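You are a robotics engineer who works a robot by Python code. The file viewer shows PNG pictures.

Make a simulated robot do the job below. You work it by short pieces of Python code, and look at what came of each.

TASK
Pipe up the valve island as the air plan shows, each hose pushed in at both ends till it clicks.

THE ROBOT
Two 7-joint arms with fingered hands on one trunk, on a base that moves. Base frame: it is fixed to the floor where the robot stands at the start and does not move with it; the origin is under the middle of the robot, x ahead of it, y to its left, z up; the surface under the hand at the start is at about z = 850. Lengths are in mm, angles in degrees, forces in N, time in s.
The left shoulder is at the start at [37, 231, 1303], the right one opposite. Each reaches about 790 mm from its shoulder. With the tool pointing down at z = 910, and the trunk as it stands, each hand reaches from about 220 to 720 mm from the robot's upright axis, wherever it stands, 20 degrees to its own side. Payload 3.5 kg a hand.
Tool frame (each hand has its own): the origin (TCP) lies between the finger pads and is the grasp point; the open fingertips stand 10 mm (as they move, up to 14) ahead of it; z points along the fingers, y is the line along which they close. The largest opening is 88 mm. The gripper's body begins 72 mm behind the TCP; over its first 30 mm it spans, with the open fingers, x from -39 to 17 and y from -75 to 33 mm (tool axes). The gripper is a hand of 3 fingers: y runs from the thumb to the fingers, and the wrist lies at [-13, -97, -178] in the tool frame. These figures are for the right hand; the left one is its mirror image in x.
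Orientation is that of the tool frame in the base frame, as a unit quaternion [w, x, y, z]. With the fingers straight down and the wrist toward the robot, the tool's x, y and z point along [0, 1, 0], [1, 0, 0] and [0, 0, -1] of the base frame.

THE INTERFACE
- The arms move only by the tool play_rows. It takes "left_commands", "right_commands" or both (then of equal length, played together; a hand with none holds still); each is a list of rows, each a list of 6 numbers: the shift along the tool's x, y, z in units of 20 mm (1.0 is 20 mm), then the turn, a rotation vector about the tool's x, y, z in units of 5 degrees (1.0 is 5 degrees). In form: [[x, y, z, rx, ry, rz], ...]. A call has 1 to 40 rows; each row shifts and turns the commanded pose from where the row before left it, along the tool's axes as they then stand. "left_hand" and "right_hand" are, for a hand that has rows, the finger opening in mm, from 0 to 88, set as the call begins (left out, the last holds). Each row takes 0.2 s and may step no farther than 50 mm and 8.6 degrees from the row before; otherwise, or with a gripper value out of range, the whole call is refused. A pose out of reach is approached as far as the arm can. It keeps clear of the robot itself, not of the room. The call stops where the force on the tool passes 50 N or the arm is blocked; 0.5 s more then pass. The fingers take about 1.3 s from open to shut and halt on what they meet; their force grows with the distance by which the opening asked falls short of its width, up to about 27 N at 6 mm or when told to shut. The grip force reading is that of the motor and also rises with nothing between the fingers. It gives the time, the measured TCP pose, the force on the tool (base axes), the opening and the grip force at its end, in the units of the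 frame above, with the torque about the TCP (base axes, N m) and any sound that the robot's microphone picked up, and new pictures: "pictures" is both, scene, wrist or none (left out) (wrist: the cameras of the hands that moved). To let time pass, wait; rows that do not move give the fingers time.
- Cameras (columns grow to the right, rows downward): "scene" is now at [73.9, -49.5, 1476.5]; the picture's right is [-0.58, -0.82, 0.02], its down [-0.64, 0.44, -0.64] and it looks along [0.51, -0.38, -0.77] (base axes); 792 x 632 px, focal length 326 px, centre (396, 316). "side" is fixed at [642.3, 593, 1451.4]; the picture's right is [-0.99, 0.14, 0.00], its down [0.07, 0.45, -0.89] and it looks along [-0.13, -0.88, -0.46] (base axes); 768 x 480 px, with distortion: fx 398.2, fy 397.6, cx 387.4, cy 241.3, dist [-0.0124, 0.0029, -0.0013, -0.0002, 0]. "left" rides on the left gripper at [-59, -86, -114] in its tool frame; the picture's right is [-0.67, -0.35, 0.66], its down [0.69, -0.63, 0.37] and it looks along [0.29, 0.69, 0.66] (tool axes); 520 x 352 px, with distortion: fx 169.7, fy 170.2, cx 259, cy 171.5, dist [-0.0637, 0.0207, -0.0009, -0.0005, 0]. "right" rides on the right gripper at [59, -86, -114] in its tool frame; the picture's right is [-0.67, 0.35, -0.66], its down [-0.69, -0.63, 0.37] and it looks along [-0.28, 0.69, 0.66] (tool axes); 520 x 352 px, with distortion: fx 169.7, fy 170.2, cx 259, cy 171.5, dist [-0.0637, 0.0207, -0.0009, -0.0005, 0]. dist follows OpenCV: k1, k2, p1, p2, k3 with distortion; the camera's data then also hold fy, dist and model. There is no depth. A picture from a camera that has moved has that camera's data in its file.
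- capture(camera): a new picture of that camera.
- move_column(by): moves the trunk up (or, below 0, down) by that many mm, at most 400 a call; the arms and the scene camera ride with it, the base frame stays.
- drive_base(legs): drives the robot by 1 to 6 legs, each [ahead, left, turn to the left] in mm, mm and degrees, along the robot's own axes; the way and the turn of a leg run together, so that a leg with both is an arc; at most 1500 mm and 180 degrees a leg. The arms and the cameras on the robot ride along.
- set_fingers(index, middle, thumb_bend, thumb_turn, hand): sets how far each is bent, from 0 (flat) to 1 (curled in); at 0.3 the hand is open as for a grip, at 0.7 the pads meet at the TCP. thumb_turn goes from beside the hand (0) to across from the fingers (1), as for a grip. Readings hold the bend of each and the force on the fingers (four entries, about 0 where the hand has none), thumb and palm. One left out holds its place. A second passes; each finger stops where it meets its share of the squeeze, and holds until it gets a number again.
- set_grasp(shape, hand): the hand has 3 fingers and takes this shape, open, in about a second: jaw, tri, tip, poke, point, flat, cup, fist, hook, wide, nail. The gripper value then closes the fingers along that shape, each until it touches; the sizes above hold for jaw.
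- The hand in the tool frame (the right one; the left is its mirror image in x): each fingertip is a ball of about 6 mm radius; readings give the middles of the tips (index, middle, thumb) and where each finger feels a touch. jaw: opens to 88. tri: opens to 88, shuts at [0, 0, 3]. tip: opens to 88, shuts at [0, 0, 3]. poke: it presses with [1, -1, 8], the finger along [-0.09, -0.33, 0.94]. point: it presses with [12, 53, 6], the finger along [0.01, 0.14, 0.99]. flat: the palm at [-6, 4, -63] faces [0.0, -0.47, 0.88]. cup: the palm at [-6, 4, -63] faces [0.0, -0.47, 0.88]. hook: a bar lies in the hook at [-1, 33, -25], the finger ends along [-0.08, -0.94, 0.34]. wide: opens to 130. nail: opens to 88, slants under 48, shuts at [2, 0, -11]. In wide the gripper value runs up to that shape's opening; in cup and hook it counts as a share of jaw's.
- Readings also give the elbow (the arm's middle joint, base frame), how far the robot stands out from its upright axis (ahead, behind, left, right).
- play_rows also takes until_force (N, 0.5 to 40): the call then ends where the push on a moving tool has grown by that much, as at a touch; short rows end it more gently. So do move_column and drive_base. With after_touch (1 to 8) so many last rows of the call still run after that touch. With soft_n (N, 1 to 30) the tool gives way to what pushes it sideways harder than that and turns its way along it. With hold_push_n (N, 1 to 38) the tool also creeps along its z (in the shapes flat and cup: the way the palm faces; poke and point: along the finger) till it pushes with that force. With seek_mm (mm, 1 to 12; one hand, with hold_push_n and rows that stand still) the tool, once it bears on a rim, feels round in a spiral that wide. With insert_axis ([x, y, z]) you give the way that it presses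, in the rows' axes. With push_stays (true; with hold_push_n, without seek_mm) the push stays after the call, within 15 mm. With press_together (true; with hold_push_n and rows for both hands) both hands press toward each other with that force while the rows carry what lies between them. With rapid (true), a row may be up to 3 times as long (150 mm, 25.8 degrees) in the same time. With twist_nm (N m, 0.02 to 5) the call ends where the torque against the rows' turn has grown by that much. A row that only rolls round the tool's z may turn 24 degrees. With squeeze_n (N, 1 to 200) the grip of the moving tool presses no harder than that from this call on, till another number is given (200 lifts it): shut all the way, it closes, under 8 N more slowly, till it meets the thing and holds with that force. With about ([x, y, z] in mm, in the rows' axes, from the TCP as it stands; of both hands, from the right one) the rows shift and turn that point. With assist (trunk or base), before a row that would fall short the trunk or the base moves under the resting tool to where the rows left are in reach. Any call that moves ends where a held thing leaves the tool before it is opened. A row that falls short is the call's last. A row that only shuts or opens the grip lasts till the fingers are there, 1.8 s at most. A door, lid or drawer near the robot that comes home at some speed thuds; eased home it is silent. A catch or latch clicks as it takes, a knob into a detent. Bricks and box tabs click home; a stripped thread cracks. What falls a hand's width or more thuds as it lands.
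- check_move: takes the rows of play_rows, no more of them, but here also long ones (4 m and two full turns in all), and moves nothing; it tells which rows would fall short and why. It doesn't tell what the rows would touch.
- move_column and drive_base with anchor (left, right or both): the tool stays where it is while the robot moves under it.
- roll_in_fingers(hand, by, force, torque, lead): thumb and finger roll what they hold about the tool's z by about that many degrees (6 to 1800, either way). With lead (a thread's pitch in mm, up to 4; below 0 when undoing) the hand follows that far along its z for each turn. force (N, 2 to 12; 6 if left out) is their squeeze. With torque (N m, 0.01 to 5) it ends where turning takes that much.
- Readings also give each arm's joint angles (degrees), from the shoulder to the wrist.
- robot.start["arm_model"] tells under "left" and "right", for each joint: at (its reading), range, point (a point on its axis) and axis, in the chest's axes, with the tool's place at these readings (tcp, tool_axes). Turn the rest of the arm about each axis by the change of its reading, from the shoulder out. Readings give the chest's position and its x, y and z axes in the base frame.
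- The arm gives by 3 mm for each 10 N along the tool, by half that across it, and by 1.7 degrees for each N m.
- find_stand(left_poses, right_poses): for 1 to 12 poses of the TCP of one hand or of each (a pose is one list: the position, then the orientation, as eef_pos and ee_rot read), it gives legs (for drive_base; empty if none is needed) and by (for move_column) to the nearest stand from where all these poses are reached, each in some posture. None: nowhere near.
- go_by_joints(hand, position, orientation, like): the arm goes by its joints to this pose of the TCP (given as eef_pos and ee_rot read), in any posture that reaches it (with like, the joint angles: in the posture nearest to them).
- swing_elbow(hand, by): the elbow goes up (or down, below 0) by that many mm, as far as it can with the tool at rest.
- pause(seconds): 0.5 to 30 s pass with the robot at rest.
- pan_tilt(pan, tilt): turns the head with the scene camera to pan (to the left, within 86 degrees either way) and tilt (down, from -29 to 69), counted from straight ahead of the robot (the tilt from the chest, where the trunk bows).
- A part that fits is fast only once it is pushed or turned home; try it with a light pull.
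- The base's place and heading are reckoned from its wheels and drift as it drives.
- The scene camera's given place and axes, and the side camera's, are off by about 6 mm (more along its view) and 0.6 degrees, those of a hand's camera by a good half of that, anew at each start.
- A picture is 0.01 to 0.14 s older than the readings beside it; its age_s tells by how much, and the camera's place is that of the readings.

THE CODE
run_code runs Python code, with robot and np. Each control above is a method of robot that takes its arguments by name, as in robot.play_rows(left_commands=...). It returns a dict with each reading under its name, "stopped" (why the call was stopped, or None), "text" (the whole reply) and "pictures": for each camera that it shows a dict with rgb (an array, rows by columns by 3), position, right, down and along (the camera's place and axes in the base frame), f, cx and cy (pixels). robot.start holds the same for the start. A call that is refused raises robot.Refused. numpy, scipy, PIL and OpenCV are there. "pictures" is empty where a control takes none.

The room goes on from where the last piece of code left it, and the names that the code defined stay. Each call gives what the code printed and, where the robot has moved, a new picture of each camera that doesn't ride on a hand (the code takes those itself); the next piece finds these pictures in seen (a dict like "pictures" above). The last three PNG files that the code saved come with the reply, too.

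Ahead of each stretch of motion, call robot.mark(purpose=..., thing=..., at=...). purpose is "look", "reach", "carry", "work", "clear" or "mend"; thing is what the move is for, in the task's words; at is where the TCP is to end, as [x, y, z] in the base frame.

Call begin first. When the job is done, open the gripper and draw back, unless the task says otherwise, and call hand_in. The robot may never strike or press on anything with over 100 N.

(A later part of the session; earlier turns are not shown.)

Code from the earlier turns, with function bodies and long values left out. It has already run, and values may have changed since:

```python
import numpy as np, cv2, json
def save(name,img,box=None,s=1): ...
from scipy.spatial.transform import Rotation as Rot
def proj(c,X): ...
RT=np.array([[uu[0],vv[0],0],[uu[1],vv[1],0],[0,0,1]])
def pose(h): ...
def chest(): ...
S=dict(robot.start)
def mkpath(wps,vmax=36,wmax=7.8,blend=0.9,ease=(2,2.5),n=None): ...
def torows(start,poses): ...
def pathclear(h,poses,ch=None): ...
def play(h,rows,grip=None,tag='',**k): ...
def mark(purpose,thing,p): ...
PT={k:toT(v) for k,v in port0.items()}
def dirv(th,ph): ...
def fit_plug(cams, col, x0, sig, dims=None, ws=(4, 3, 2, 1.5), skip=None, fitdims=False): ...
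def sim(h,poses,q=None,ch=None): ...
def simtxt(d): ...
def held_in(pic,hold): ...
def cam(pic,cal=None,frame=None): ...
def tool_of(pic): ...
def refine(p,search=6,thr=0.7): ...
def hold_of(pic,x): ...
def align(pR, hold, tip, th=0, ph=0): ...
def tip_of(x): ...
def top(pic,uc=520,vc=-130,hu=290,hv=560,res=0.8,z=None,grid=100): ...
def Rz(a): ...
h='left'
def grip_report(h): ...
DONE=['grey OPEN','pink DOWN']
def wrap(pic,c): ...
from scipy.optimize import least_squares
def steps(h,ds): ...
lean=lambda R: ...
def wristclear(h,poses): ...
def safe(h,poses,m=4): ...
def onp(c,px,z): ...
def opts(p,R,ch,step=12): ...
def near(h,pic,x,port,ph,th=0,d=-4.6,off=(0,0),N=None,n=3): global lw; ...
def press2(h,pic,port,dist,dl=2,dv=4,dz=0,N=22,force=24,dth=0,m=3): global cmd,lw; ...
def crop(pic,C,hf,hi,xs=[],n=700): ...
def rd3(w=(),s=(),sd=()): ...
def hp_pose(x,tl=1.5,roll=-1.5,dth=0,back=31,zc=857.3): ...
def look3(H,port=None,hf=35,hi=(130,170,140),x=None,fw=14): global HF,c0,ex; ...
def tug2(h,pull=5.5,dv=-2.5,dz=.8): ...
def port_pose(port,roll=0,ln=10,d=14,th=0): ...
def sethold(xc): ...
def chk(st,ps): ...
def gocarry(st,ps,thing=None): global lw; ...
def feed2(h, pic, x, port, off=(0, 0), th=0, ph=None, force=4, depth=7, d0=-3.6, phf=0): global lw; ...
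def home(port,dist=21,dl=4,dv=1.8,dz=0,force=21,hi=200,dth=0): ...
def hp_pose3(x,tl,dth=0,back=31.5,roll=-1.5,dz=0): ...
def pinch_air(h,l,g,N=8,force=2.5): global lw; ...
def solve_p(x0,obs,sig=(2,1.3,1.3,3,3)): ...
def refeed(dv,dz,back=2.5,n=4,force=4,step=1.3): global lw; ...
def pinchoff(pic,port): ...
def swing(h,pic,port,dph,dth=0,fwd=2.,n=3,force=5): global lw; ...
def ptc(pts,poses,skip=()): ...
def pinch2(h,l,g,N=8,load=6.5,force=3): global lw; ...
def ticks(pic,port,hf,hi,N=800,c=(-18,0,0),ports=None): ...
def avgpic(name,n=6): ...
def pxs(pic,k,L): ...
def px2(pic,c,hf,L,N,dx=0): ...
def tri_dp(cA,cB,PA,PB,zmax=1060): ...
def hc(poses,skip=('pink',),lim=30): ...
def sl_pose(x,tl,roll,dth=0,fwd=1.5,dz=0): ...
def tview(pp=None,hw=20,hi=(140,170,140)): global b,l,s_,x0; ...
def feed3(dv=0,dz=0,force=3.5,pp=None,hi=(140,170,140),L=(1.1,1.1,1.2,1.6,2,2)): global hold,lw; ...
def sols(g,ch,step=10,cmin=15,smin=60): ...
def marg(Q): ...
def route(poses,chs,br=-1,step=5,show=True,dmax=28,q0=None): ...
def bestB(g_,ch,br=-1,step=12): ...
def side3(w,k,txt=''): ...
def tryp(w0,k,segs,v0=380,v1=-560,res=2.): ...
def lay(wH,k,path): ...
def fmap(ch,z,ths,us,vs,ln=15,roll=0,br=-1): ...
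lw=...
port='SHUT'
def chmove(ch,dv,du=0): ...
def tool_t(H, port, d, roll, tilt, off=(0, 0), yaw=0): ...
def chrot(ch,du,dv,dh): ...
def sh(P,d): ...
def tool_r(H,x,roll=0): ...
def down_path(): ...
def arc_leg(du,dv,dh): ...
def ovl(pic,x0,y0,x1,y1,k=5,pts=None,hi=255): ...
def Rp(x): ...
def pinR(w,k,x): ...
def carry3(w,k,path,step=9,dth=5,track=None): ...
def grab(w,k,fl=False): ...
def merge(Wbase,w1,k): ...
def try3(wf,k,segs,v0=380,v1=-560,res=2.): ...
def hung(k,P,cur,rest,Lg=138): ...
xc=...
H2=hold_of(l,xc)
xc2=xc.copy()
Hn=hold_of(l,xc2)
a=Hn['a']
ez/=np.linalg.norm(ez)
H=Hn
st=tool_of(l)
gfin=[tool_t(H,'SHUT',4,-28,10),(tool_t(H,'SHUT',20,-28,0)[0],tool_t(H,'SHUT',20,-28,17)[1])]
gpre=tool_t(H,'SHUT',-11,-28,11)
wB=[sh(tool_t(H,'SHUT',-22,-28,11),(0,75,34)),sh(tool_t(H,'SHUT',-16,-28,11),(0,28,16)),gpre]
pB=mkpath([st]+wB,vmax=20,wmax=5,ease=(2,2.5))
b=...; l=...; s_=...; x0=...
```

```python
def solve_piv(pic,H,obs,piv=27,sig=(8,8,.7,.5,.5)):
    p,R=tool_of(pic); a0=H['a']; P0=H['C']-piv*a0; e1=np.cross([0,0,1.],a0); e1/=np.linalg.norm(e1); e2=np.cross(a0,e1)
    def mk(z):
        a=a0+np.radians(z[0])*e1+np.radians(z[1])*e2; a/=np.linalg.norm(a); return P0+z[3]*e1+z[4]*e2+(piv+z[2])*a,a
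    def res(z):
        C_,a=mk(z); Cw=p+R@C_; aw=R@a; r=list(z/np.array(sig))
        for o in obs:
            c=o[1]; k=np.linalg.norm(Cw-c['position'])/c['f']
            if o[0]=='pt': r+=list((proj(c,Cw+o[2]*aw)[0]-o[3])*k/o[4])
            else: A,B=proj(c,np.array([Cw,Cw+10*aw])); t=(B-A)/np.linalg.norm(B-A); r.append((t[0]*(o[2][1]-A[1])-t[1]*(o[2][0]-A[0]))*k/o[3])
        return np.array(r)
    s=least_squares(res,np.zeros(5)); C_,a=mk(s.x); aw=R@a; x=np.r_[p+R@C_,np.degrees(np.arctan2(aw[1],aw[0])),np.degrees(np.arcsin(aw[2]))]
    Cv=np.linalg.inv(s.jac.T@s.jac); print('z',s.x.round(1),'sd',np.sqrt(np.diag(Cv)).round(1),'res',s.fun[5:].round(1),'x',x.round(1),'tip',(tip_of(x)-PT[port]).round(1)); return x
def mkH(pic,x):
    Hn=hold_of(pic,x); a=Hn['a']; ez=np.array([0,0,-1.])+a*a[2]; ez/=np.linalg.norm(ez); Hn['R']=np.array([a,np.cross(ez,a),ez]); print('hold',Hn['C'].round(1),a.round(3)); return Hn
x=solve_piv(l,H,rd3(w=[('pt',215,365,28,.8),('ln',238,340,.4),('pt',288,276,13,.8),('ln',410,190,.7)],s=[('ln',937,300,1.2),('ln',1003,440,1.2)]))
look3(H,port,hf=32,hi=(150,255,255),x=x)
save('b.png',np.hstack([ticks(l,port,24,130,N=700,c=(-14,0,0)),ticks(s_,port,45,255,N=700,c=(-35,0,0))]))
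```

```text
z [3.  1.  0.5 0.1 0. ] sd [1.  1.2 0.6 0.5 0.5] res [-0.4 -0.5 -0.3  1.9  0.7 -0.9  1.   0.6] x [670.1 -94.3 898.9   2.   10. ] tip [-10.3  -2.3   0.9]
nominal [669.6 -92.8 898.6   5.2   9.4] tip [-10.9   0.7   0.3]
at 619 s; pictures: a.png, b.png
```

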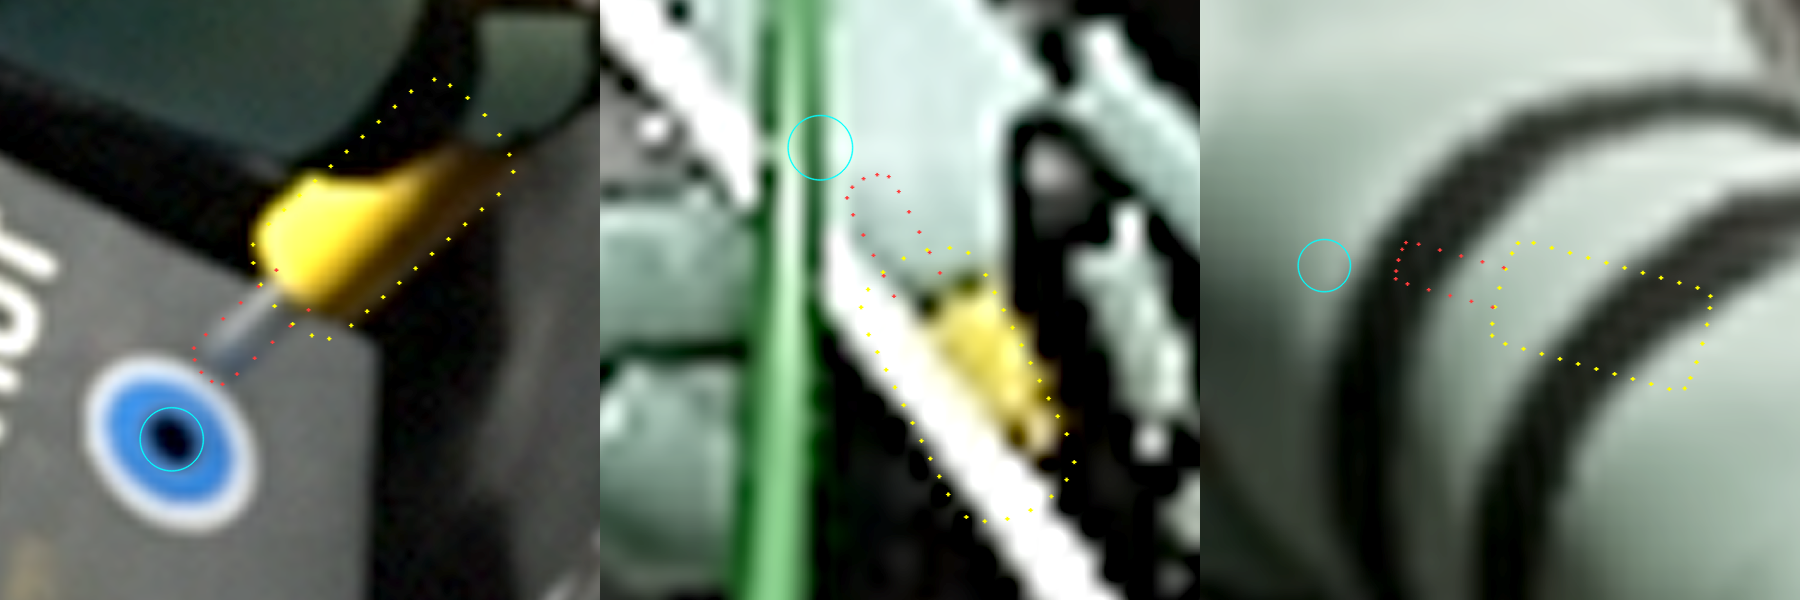

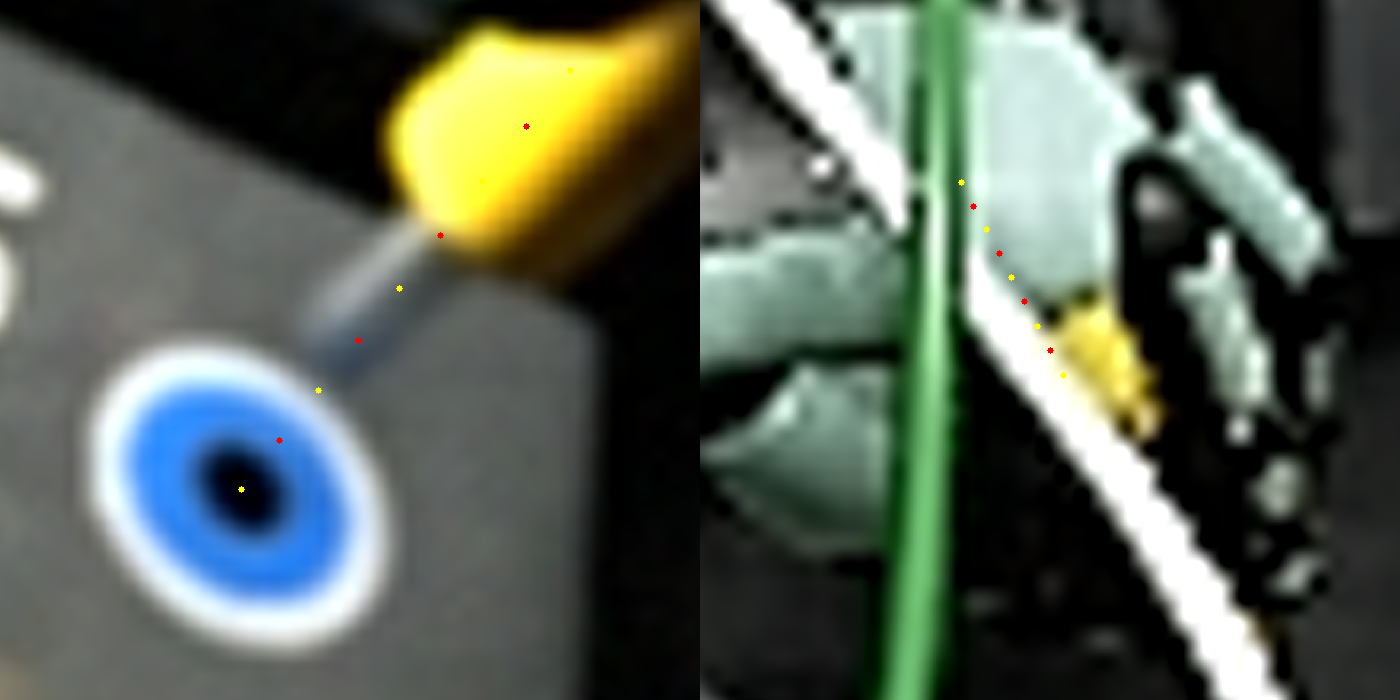

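```python
x[:3]-=.6*dirv(x[3],x[4])
mark('work','yellow hose into CLAMP SHUT',PT[port]+[-47,-6,2])
hold=hold_of(l,x); e=align(tool_of(l),hold,PT[port]+[5,0,0],5,6.5); print(wristclear(h,[e]))
H=near(h,l,x,port,ph=6.5,th=5,d=-4,off=(0,0))
def tview2(hi=(130,255),hw=18):
    global l,s_,b,x0
    l=lw; refine(l); s_=avgpic('scene',2); b=avgpic('side',2); x0=held_in(l,H); print('model tip',(tip_of(x0)-PT[port]).round(1),x0[3:].round(1))
    save('b.png',np.hstack([ticks(l,port,hw,hi[0],N=700,c=(-9,0,0)),ticks(s_,port,45,hi[1],N=700,c=(-30,0,0))]))
tview2()
```

```text
4.8708142080826065
  clear (15, 'island', 0) wrist 13.9 
left T [641.7 -99.2 902.8] q [ 50.  36. -38.  48. 133. -48. -70.] elbow [ 434.  259. 1082.] F [-0.1  0.3  0.1] w 0.1 gf 8.0 t 620.3
   {"left joints allow a turn about the tool's z of": [20.0, -30.0]}
  F [0.0, 0.1, 0.0] tips [[-4.5, 5.2, 3.4], [9.8, 4.5, 4.6], [-0.2, -11.5, 2.8]] touch-tip [None, None, None]
model tip [-4.2 -1.  -0.2] [5.2 6.4]
at 620 s; pictures: scene, side, b.png
```

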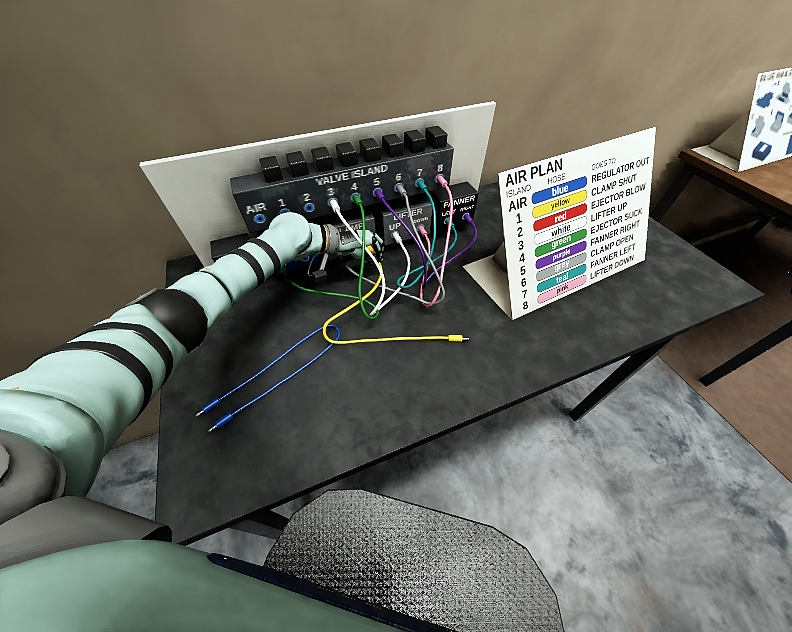

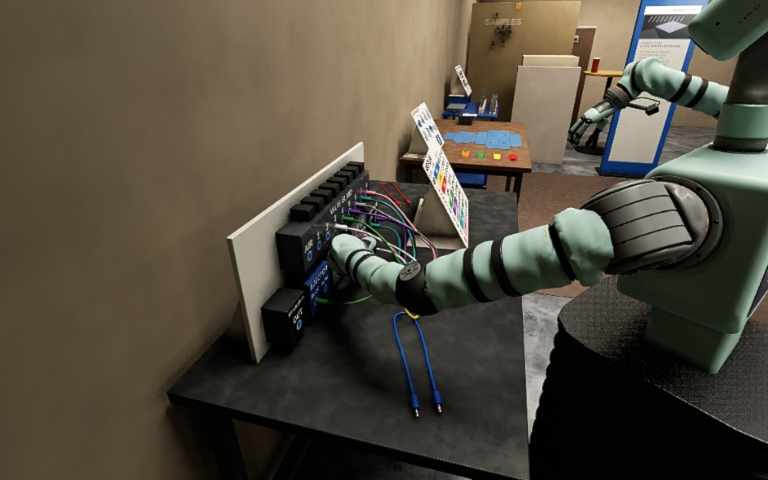

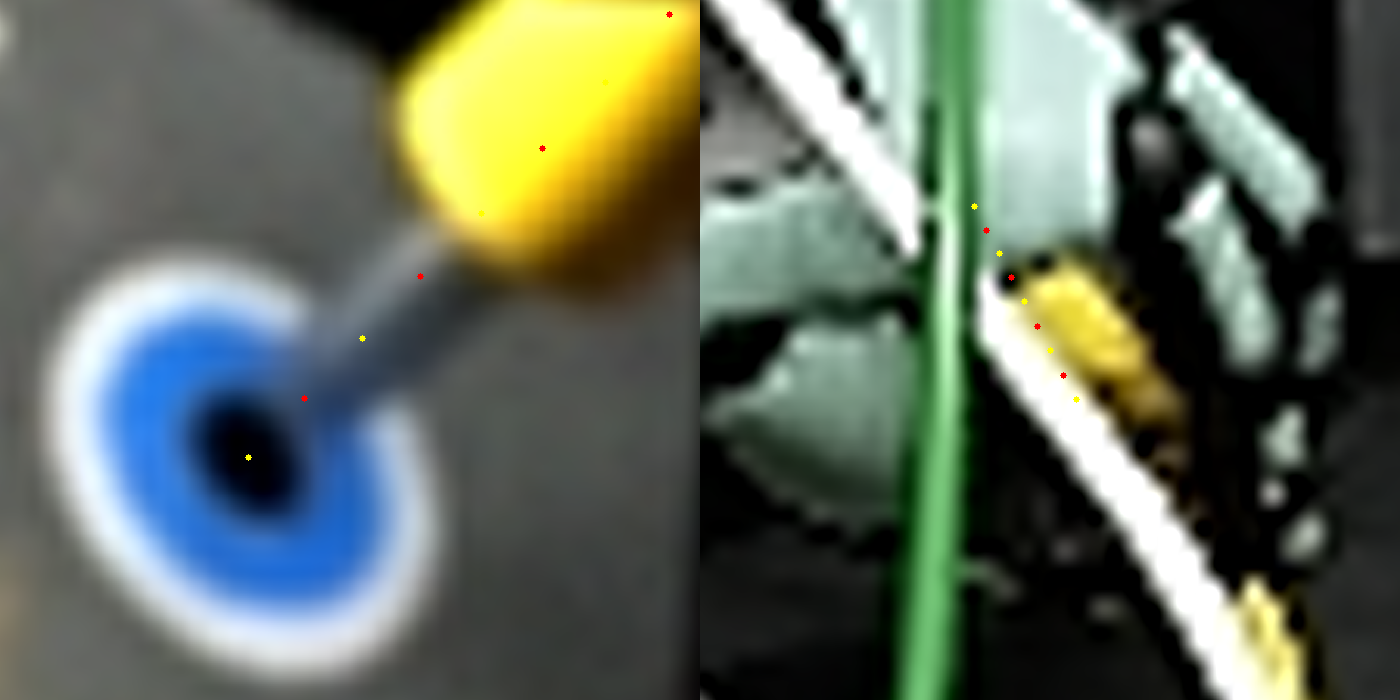

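```python
s_=avgpic('scene',6); print(s_['obs'],s_['e'].round(2))
save('b.png',ticks(s_,port,125,255,N=1300,c=(-20,-20,40),ports=['SHUT','UP','DOWN','3','4','5','2']))
```

```text
{'AIR': array([259.4, 218.2]), '2': array([308.9, 207.1])} [ 0.1  0.   0.1 -0.   0.  -0. ]
at 620 s; pictures: b.png
```

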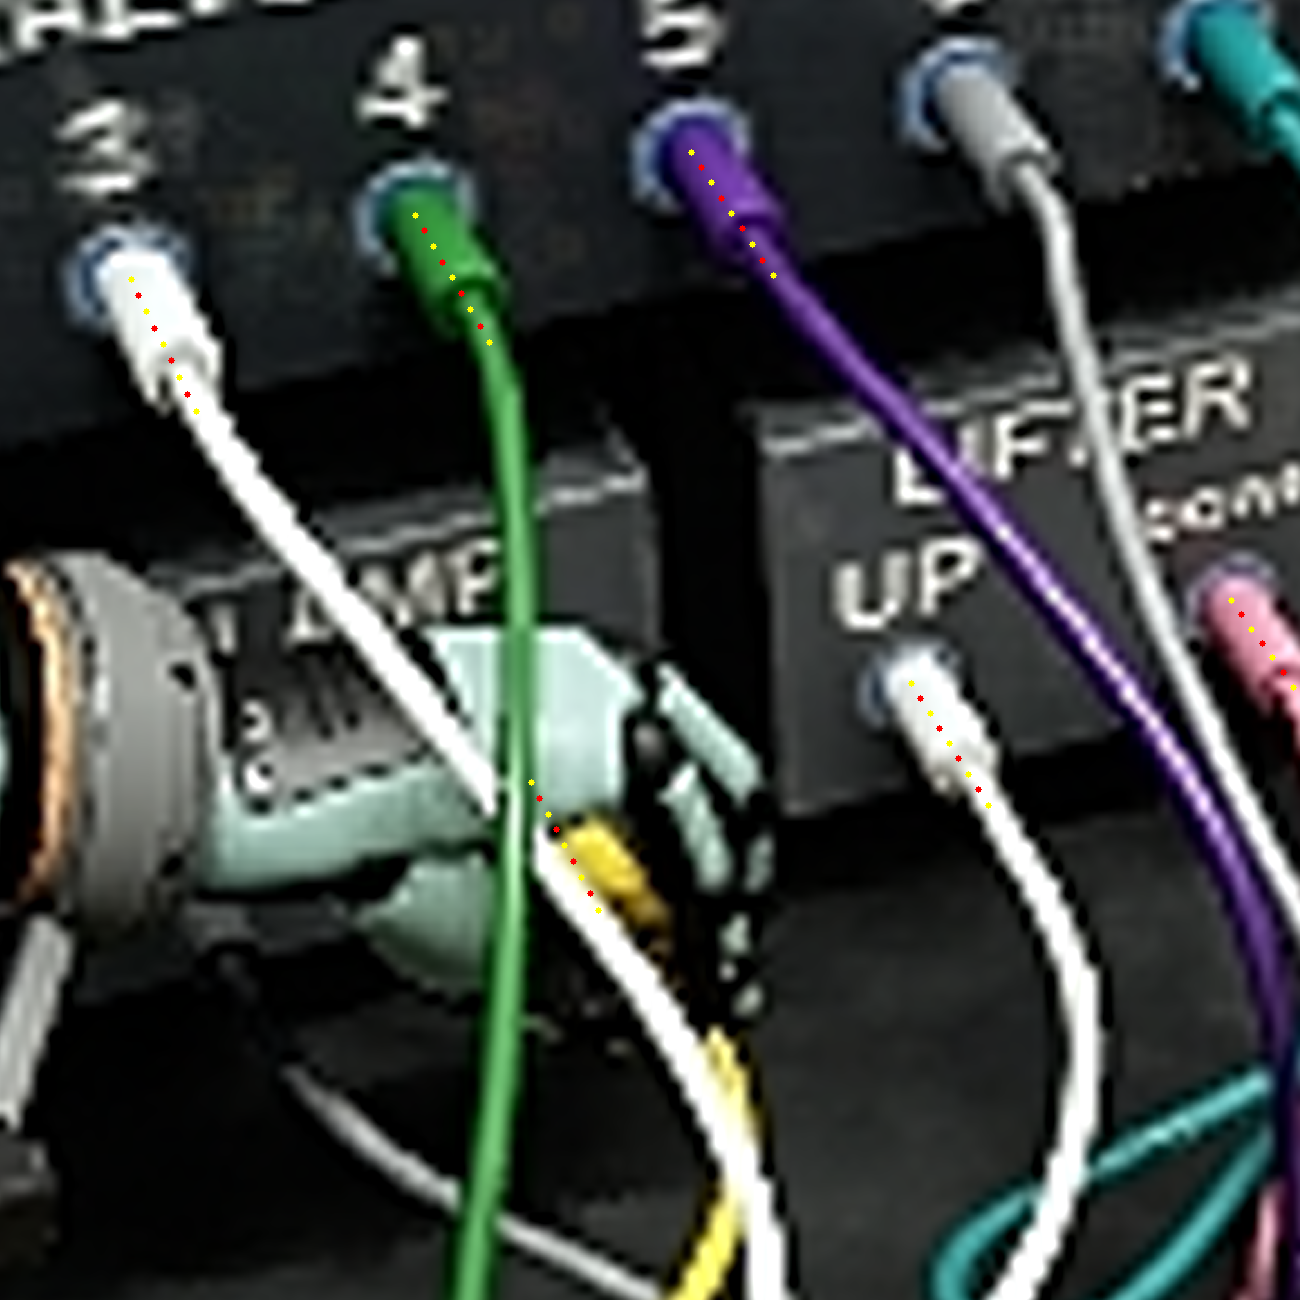

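```python
hold=H; print(wristclear(h,[(pose(h)[0]+[9,0,0],pose(h)[1])]))
r=play(h,steps(h,[(0,1.9,.5),(.6,0,0)]+[(a,0,0) for a in (1.0,1.1,1.2,1.6,2,2)]),until_force=3,pictures='wrist'); lw=wrap(r['pictures'][h],h); grip_report(h); tview2()
```

```text
5.39740451417515
left T [650.  -95.8 902.1] q [ 51.  35. -36.  43. 134. -51. -72.] elbow [ 438.  250. 1088.] F [-2.6 -1.1 -0.6] w 0.1 gf 7.7 t 622.2
   {"left joints allow a turn about the tool's z of": [10.0, -30.0]}
  F [0.0, 0.0, 0.0] tips [[-4.5, 5.2, 3.4], [9.8, 4.5, 4.6], [-0.2, -11.5, 2.8]] touch-tip [None, None, None]
model tip [5.  2.4 0.2] [5.1 6.5]
at 622 s; pictures: scene, side, b.png
```

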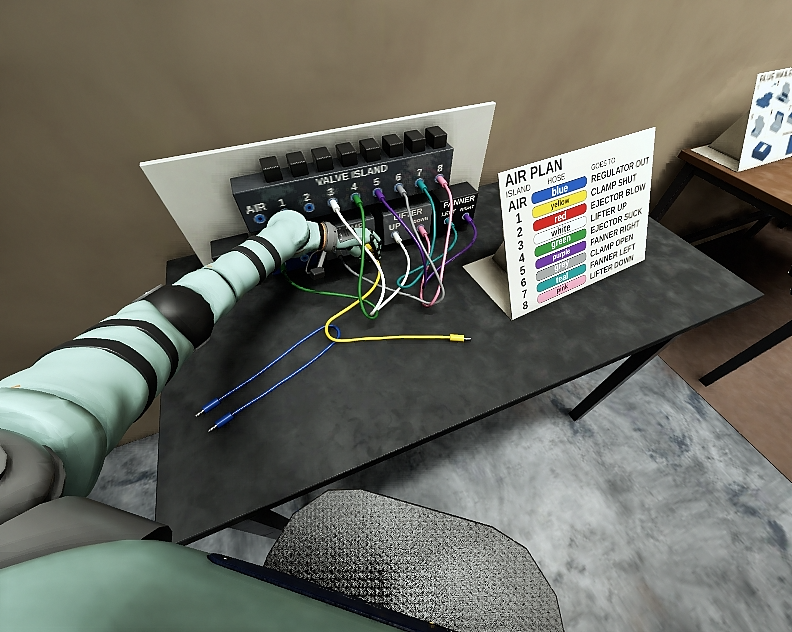

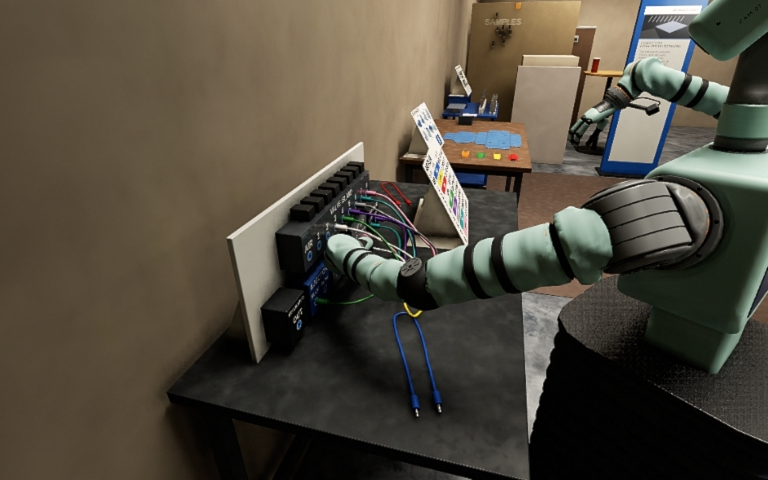

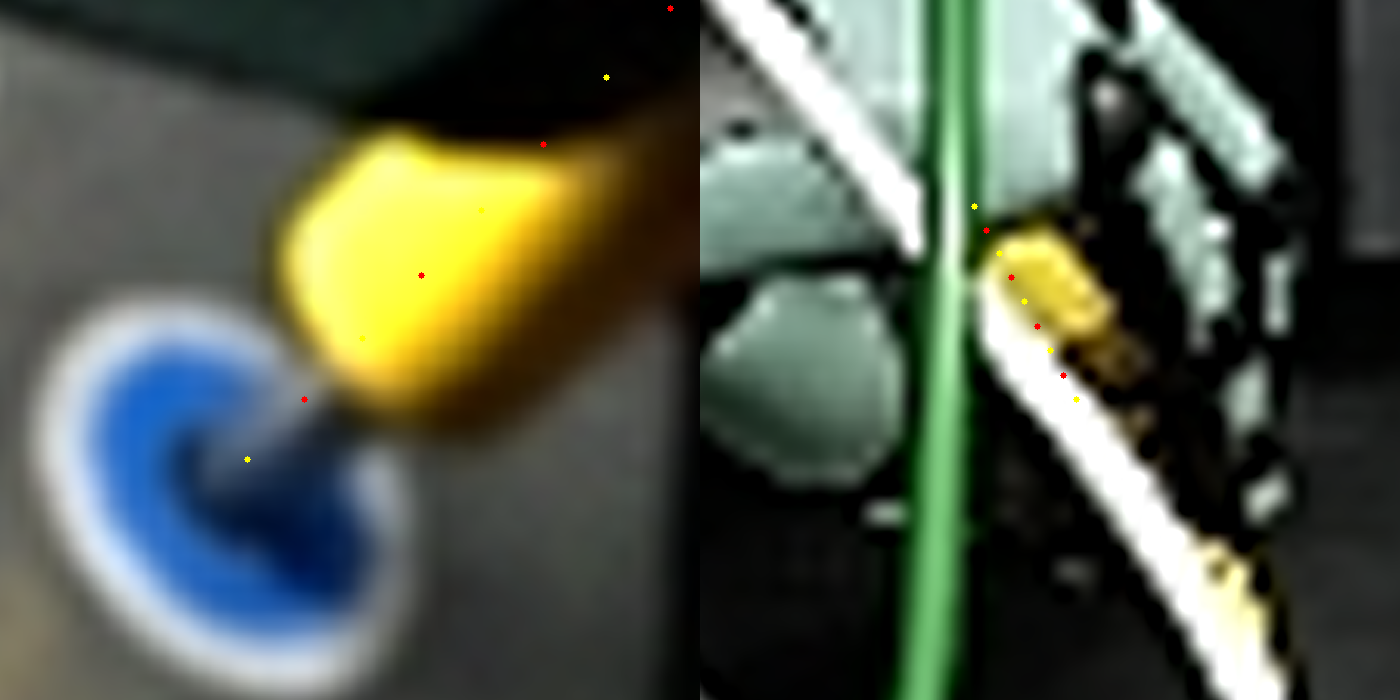

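```python
def pinchpt(P=None):
    p,R=P or pose(h); tp=np.array(S[h+'_fingertips']); c=(.57*tp[0]+.43*tp[1]+tp[2])/2; return p+R@c,c
def swing2(off,tilt,fwd=2.,n=3,force=5,yaw=0):
    global lw
    st=pose(h); o,c=pinchpt(); ps=[]
    for k in range(1,n+1):
        f=k/n; R=Rz(yaw*f)@st[1]@Rot.from_euler('y',tilt*f,degrees=True).as_matrix(); ps.append((o+np.array([fwd,off[0],off[1]])*f-R@c,R))
    print('wrist',round(wristclear(h,ps[-1:]),1),hc(ps)); return st,ps
o=pinchoff(l,port); print(pinchpt()[0]-PT[port])
st,ps=swing2((3.5,5.),7,yaw=-1); print(lean(st[1]),lean(ps[-1][1]),chk(st,ps+[sh(ps[-1],(22,0,0))]),wristclear(h,[sh(ps[-1],(20,0,0))]))
```

```text
pinch-port [-56.1  -4.   -4.9] axis in tool [ 1.  -0.   0.1]
[-56.9  -3.4  -5.2]
wrist 23.3 {'grey': (19, 7), 'white': (22, 3), 'green': (28, 9)}
4.22398919914644 10.740913653016236 every row is in reach
left fingertips at the last pose, as now bent (base frame): [[574.0, -364.0, 905.0], [586.0, -368.0, 907.0], [584.0, -353.0, 900.0]] 3.3007182487392583
at 622 s; pictures: scene, side
```

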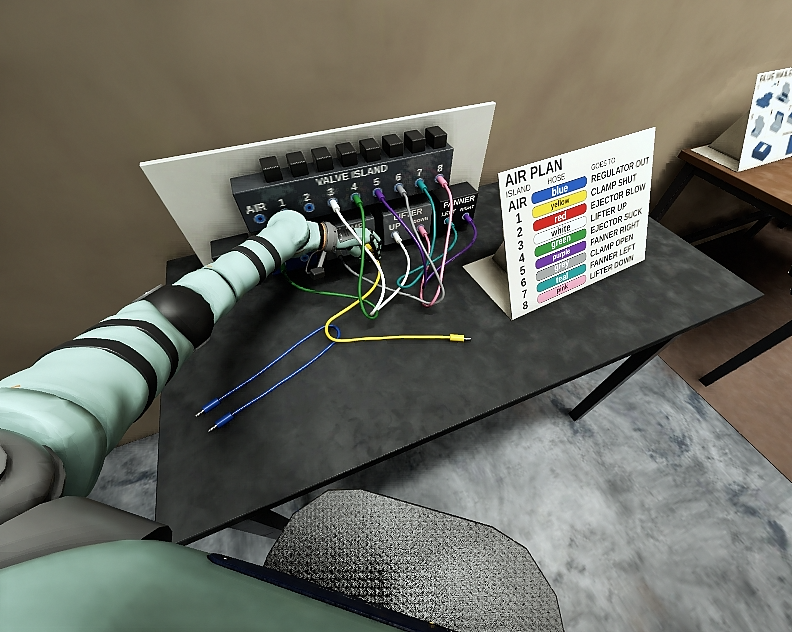

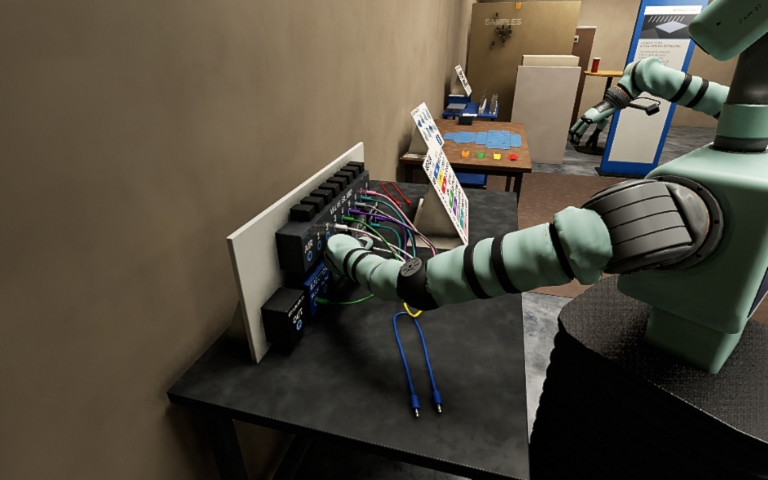

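```python
st,ps=swing2((3.3,4.2),8,fwd=2.2,n=4,yaw=-.5)
r=play(h,torows(st,ps),until_force=6,pictures='wrist'); lw=wrap(r['pictures'][h],h); grip_report(h); print((np.array(S[h+'_moment'])@RT*1000).round()); tview2(hw=22); pinchoff(l,port)
```

```text
wrist 27.7 {'grey': (18, 7), 'white': (22, 3), 'green': (26, 9)}
left T [652.  -92.9 905.7] q [ 48.  39. -40.  54. 128. -38. -73.] elbow [ 435.  278. 1080.] F [-5.5 -0.   0.1] w 0.1 gf 7.8 t 623.5
   {"left joints allow a turn about the tool's z of": [30.0, -20.0]}
  F [0.0, 0.0, 0.0] tips [[-3.8, 3.6, 3.7], [9.8, 4.5, 4.6], [-0.2, -11.5, 2.8]] touch-tip [None, None, None]
[ -4.   9. -10.]
model tip [ 4.9  9.1 10.3] [ 8.6 13.2]
pinch-port [-54.6  -0.4  -2.1] axis in tool [ 1.  -0.   0.2]
at 624 s; pictures: scene, side, b.png
```

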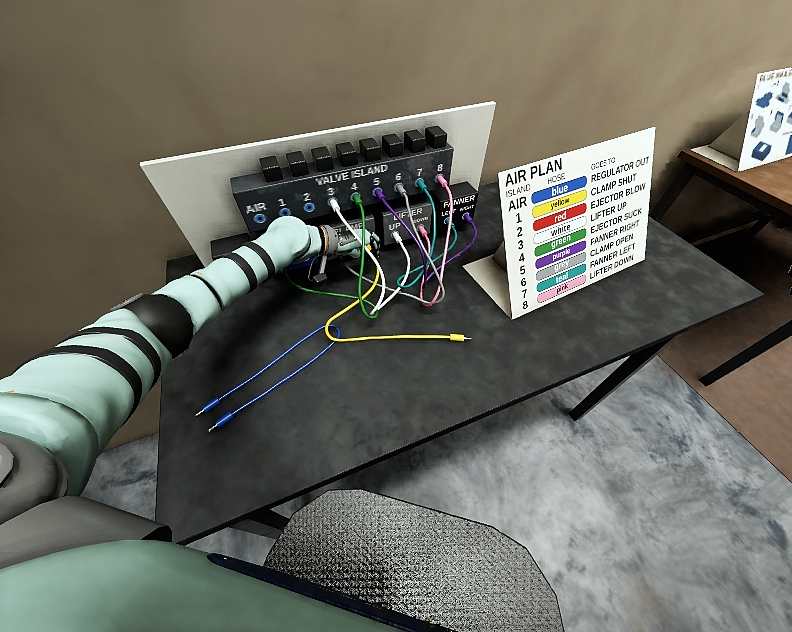

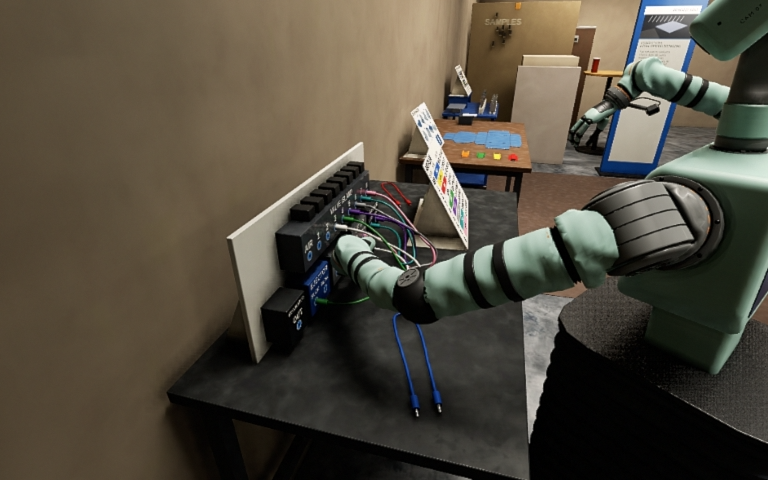

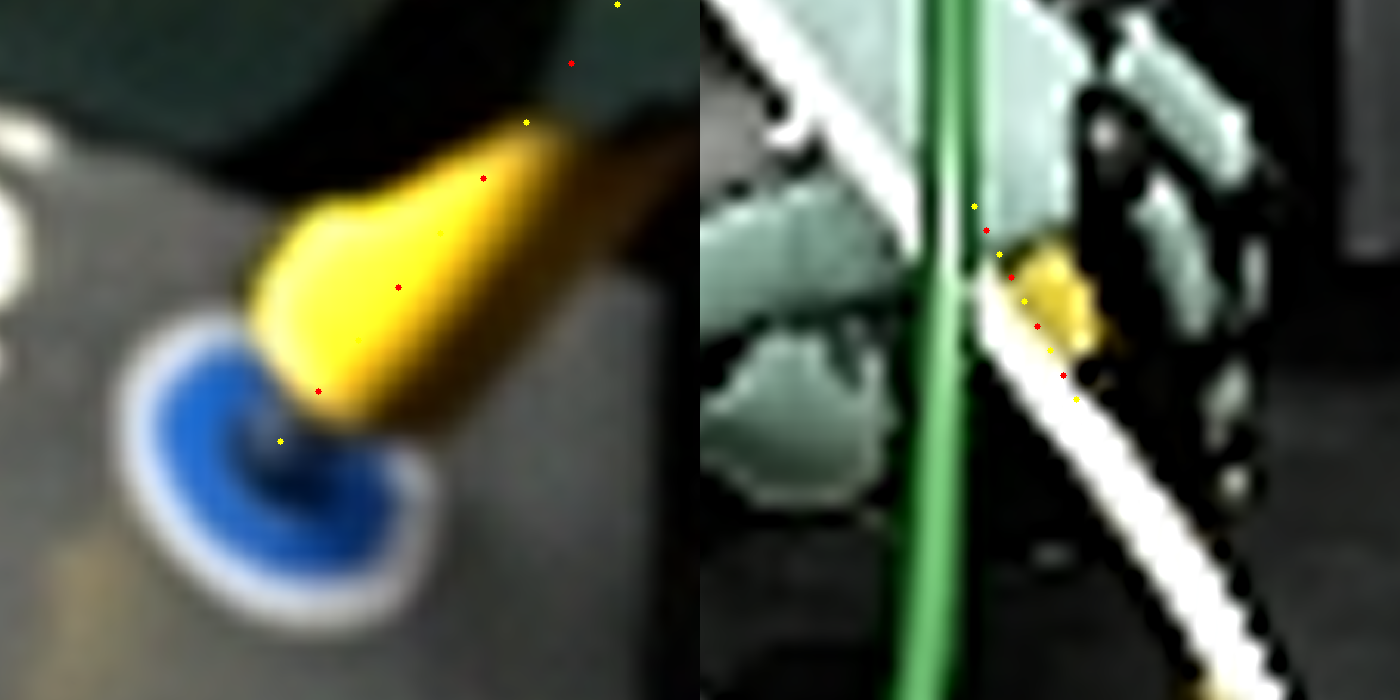

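```python
l['e']=None if False else l.get('e')
hd=press2(h,l,port,19,dl=1.5,dv=1.0,dz=0.3,N=27,force=20,m=2)
if hd and 'snap' in str(hd): F=tug2(h,dv=-1.5,dz=.3)
tview2(hw=26)
```

```text
lean + 1.5 wrist 11.0 (12, 'island', 0)
left T [666.2 -94.5 906.9] q [ 49.  37. -37.  48. 130. -42. -78.] elbow [ 433.  256. 1085.] F [-16.1  -0.5  -0.3] w 0.1 gf 26.5 t 625.4
   {'left_touch': [None, [13.2, -0.2, 8.1], None], "left joints allow a turn about the tool's z of": [20.0, -20.0], 'heard': 'snap'}
  F [0.1, 2.5, 0.0] tips [[-6.2, 4.4, 4.3], [10.1, 1.6, 2.8], [-0.8, -9.8, 3.5]] touch-tip [None, [3.1, -1.8, 5.3], None]
heard snap F [-16.1  -0.5  -0.3] M [ -4. 108. -60.] moved [14.5 -1.3  1.6]
left T [657.9 -93.1 908. ] q [ 47.  39. -39.  55. 127. -37. -74.] elbow [ 433.  278. 1081.] F [7.1 1.  1.2] w 0.1 gf 26.4 t 626.6
   {'left_mean force': [5.49, -1.87, 0.46], 'right_mean force': [-0.12, 0.25, 0.13], "left joints allow a turn about the tool's z of": [30.0, -20.0]}
  pull [5.8 0.5 0.5] None
model tip [11.4  9.4 14.7] [ 8.9 15.1]
at 627 s; pictures: scene, side, b.png
```

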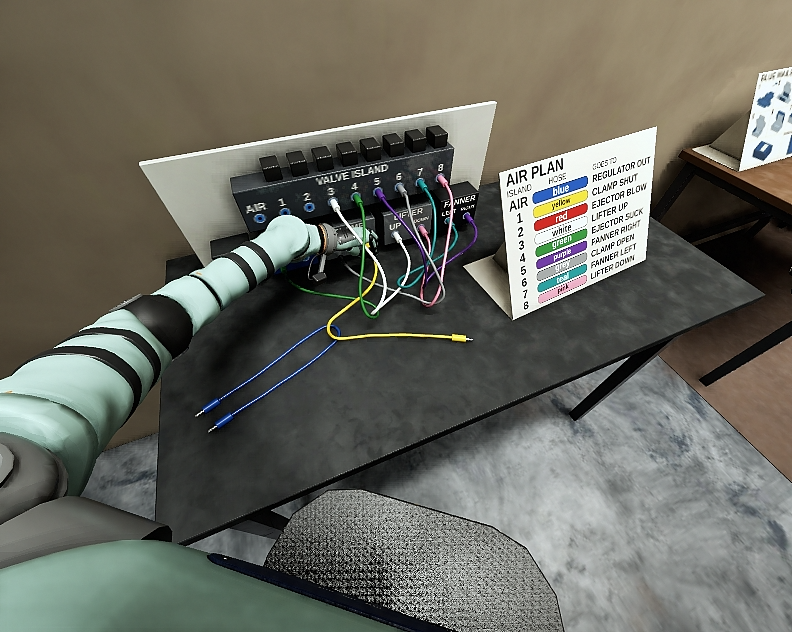

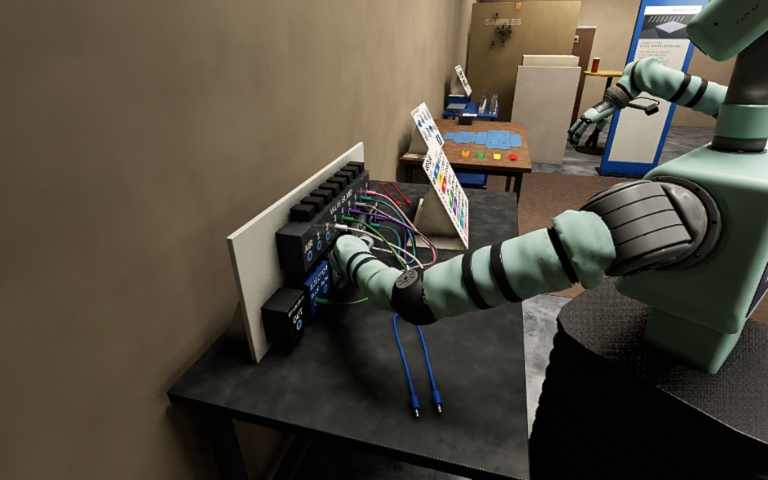

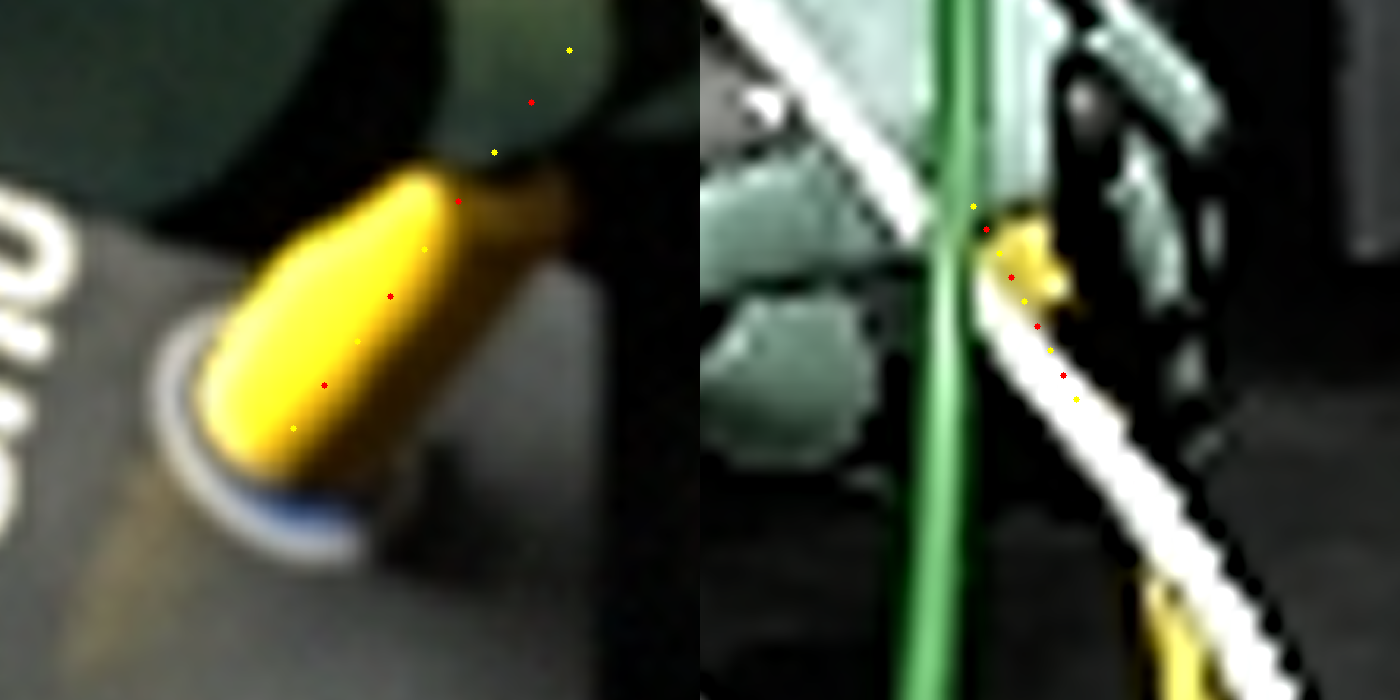

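```python
DONE.append('yellow SHUT'); THING='yellow hose, second end'; port='1'
p0=np.ravel(onp(cam(s_),(460,338),857)); print(p0)
xy2=np.array(fit_plug([cam(s_)],'yellow',[p0[0],p0[1],857,-115,0],(5,5,.05,10,.1))[:5]); print(xy2.round(1))
c0=xy2[:3]-dirv(xy2[3],0)*15; HF=(60,60,60); ex=[]
rr=wrap(robot.capture(camera='right')['pictures']['right'],'right')
save('a.png',np.hstack([crop(p_,c0,70,220,[xy2],600) for p_ in (s_,rr,b)]))
save('b.png',top(s_,500,0,240,400,0.7))
g2=hp_pose(xy2,2,roll=.5,dth=6); opts(g2[0],g2[1],chest(),step=20); print('port1'); g1=port_pose('1',0,5); Q=opts(g1[0],g1[1],chest(),step=20)
```

```text
[ 395.8 -190.7  857. ]
[ 397.4 -190.1  857.  -125.4    0. ]
none
port1
[57, 68, -46, 76, 122, -71, -23] clear 95 self 281 elbow [467, 373, 1200]
[77, 75, -81, 77, 138, -55, -36] clear 103 self 279 elbow [470, 369, 1266]
[97, 73, -114, 77, 159, -44, -52] clear 109 self 266 elbow [468, 345, 1317]
[57, 68, -46, 76, -98, 71, 117] clear 95 self 281 elbow [467, 373, 1200]
[77, 75, -81, 77, -71, 55, 116] clear 103 self 279 elbow [470, 369, 1266]
[97, 73, -114, 77, -43, 44, 105] clear 109 self 266 elbow [468, 345, 1317]
[57, 11, 46, 76, 74, -148, -14] clear 80 self 161 elbow [404, 163, 1076]
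[77, 1, 81, 77, 30, -143, -45] clear 85 self 162 elbow [389, 85, 1148]
[97, 3, 114, 77, -16, -118, -77] clear 92 self 168 elbow [390, 64, 1241]
[57, 11, 46, 76, 133, 148, 45] clear 80 self 161 elbow [404, 163, 1076]
[77, 1, 81, 77, 98, 143, 24] clear 85 self 162 elbow [389, 85, 1148]
[97, 3, 114, 77, 85, 118, 23] clear 92 self 168 elbow [390, 64, 1241]
at 627 s; pictures: a.png, b.png
```

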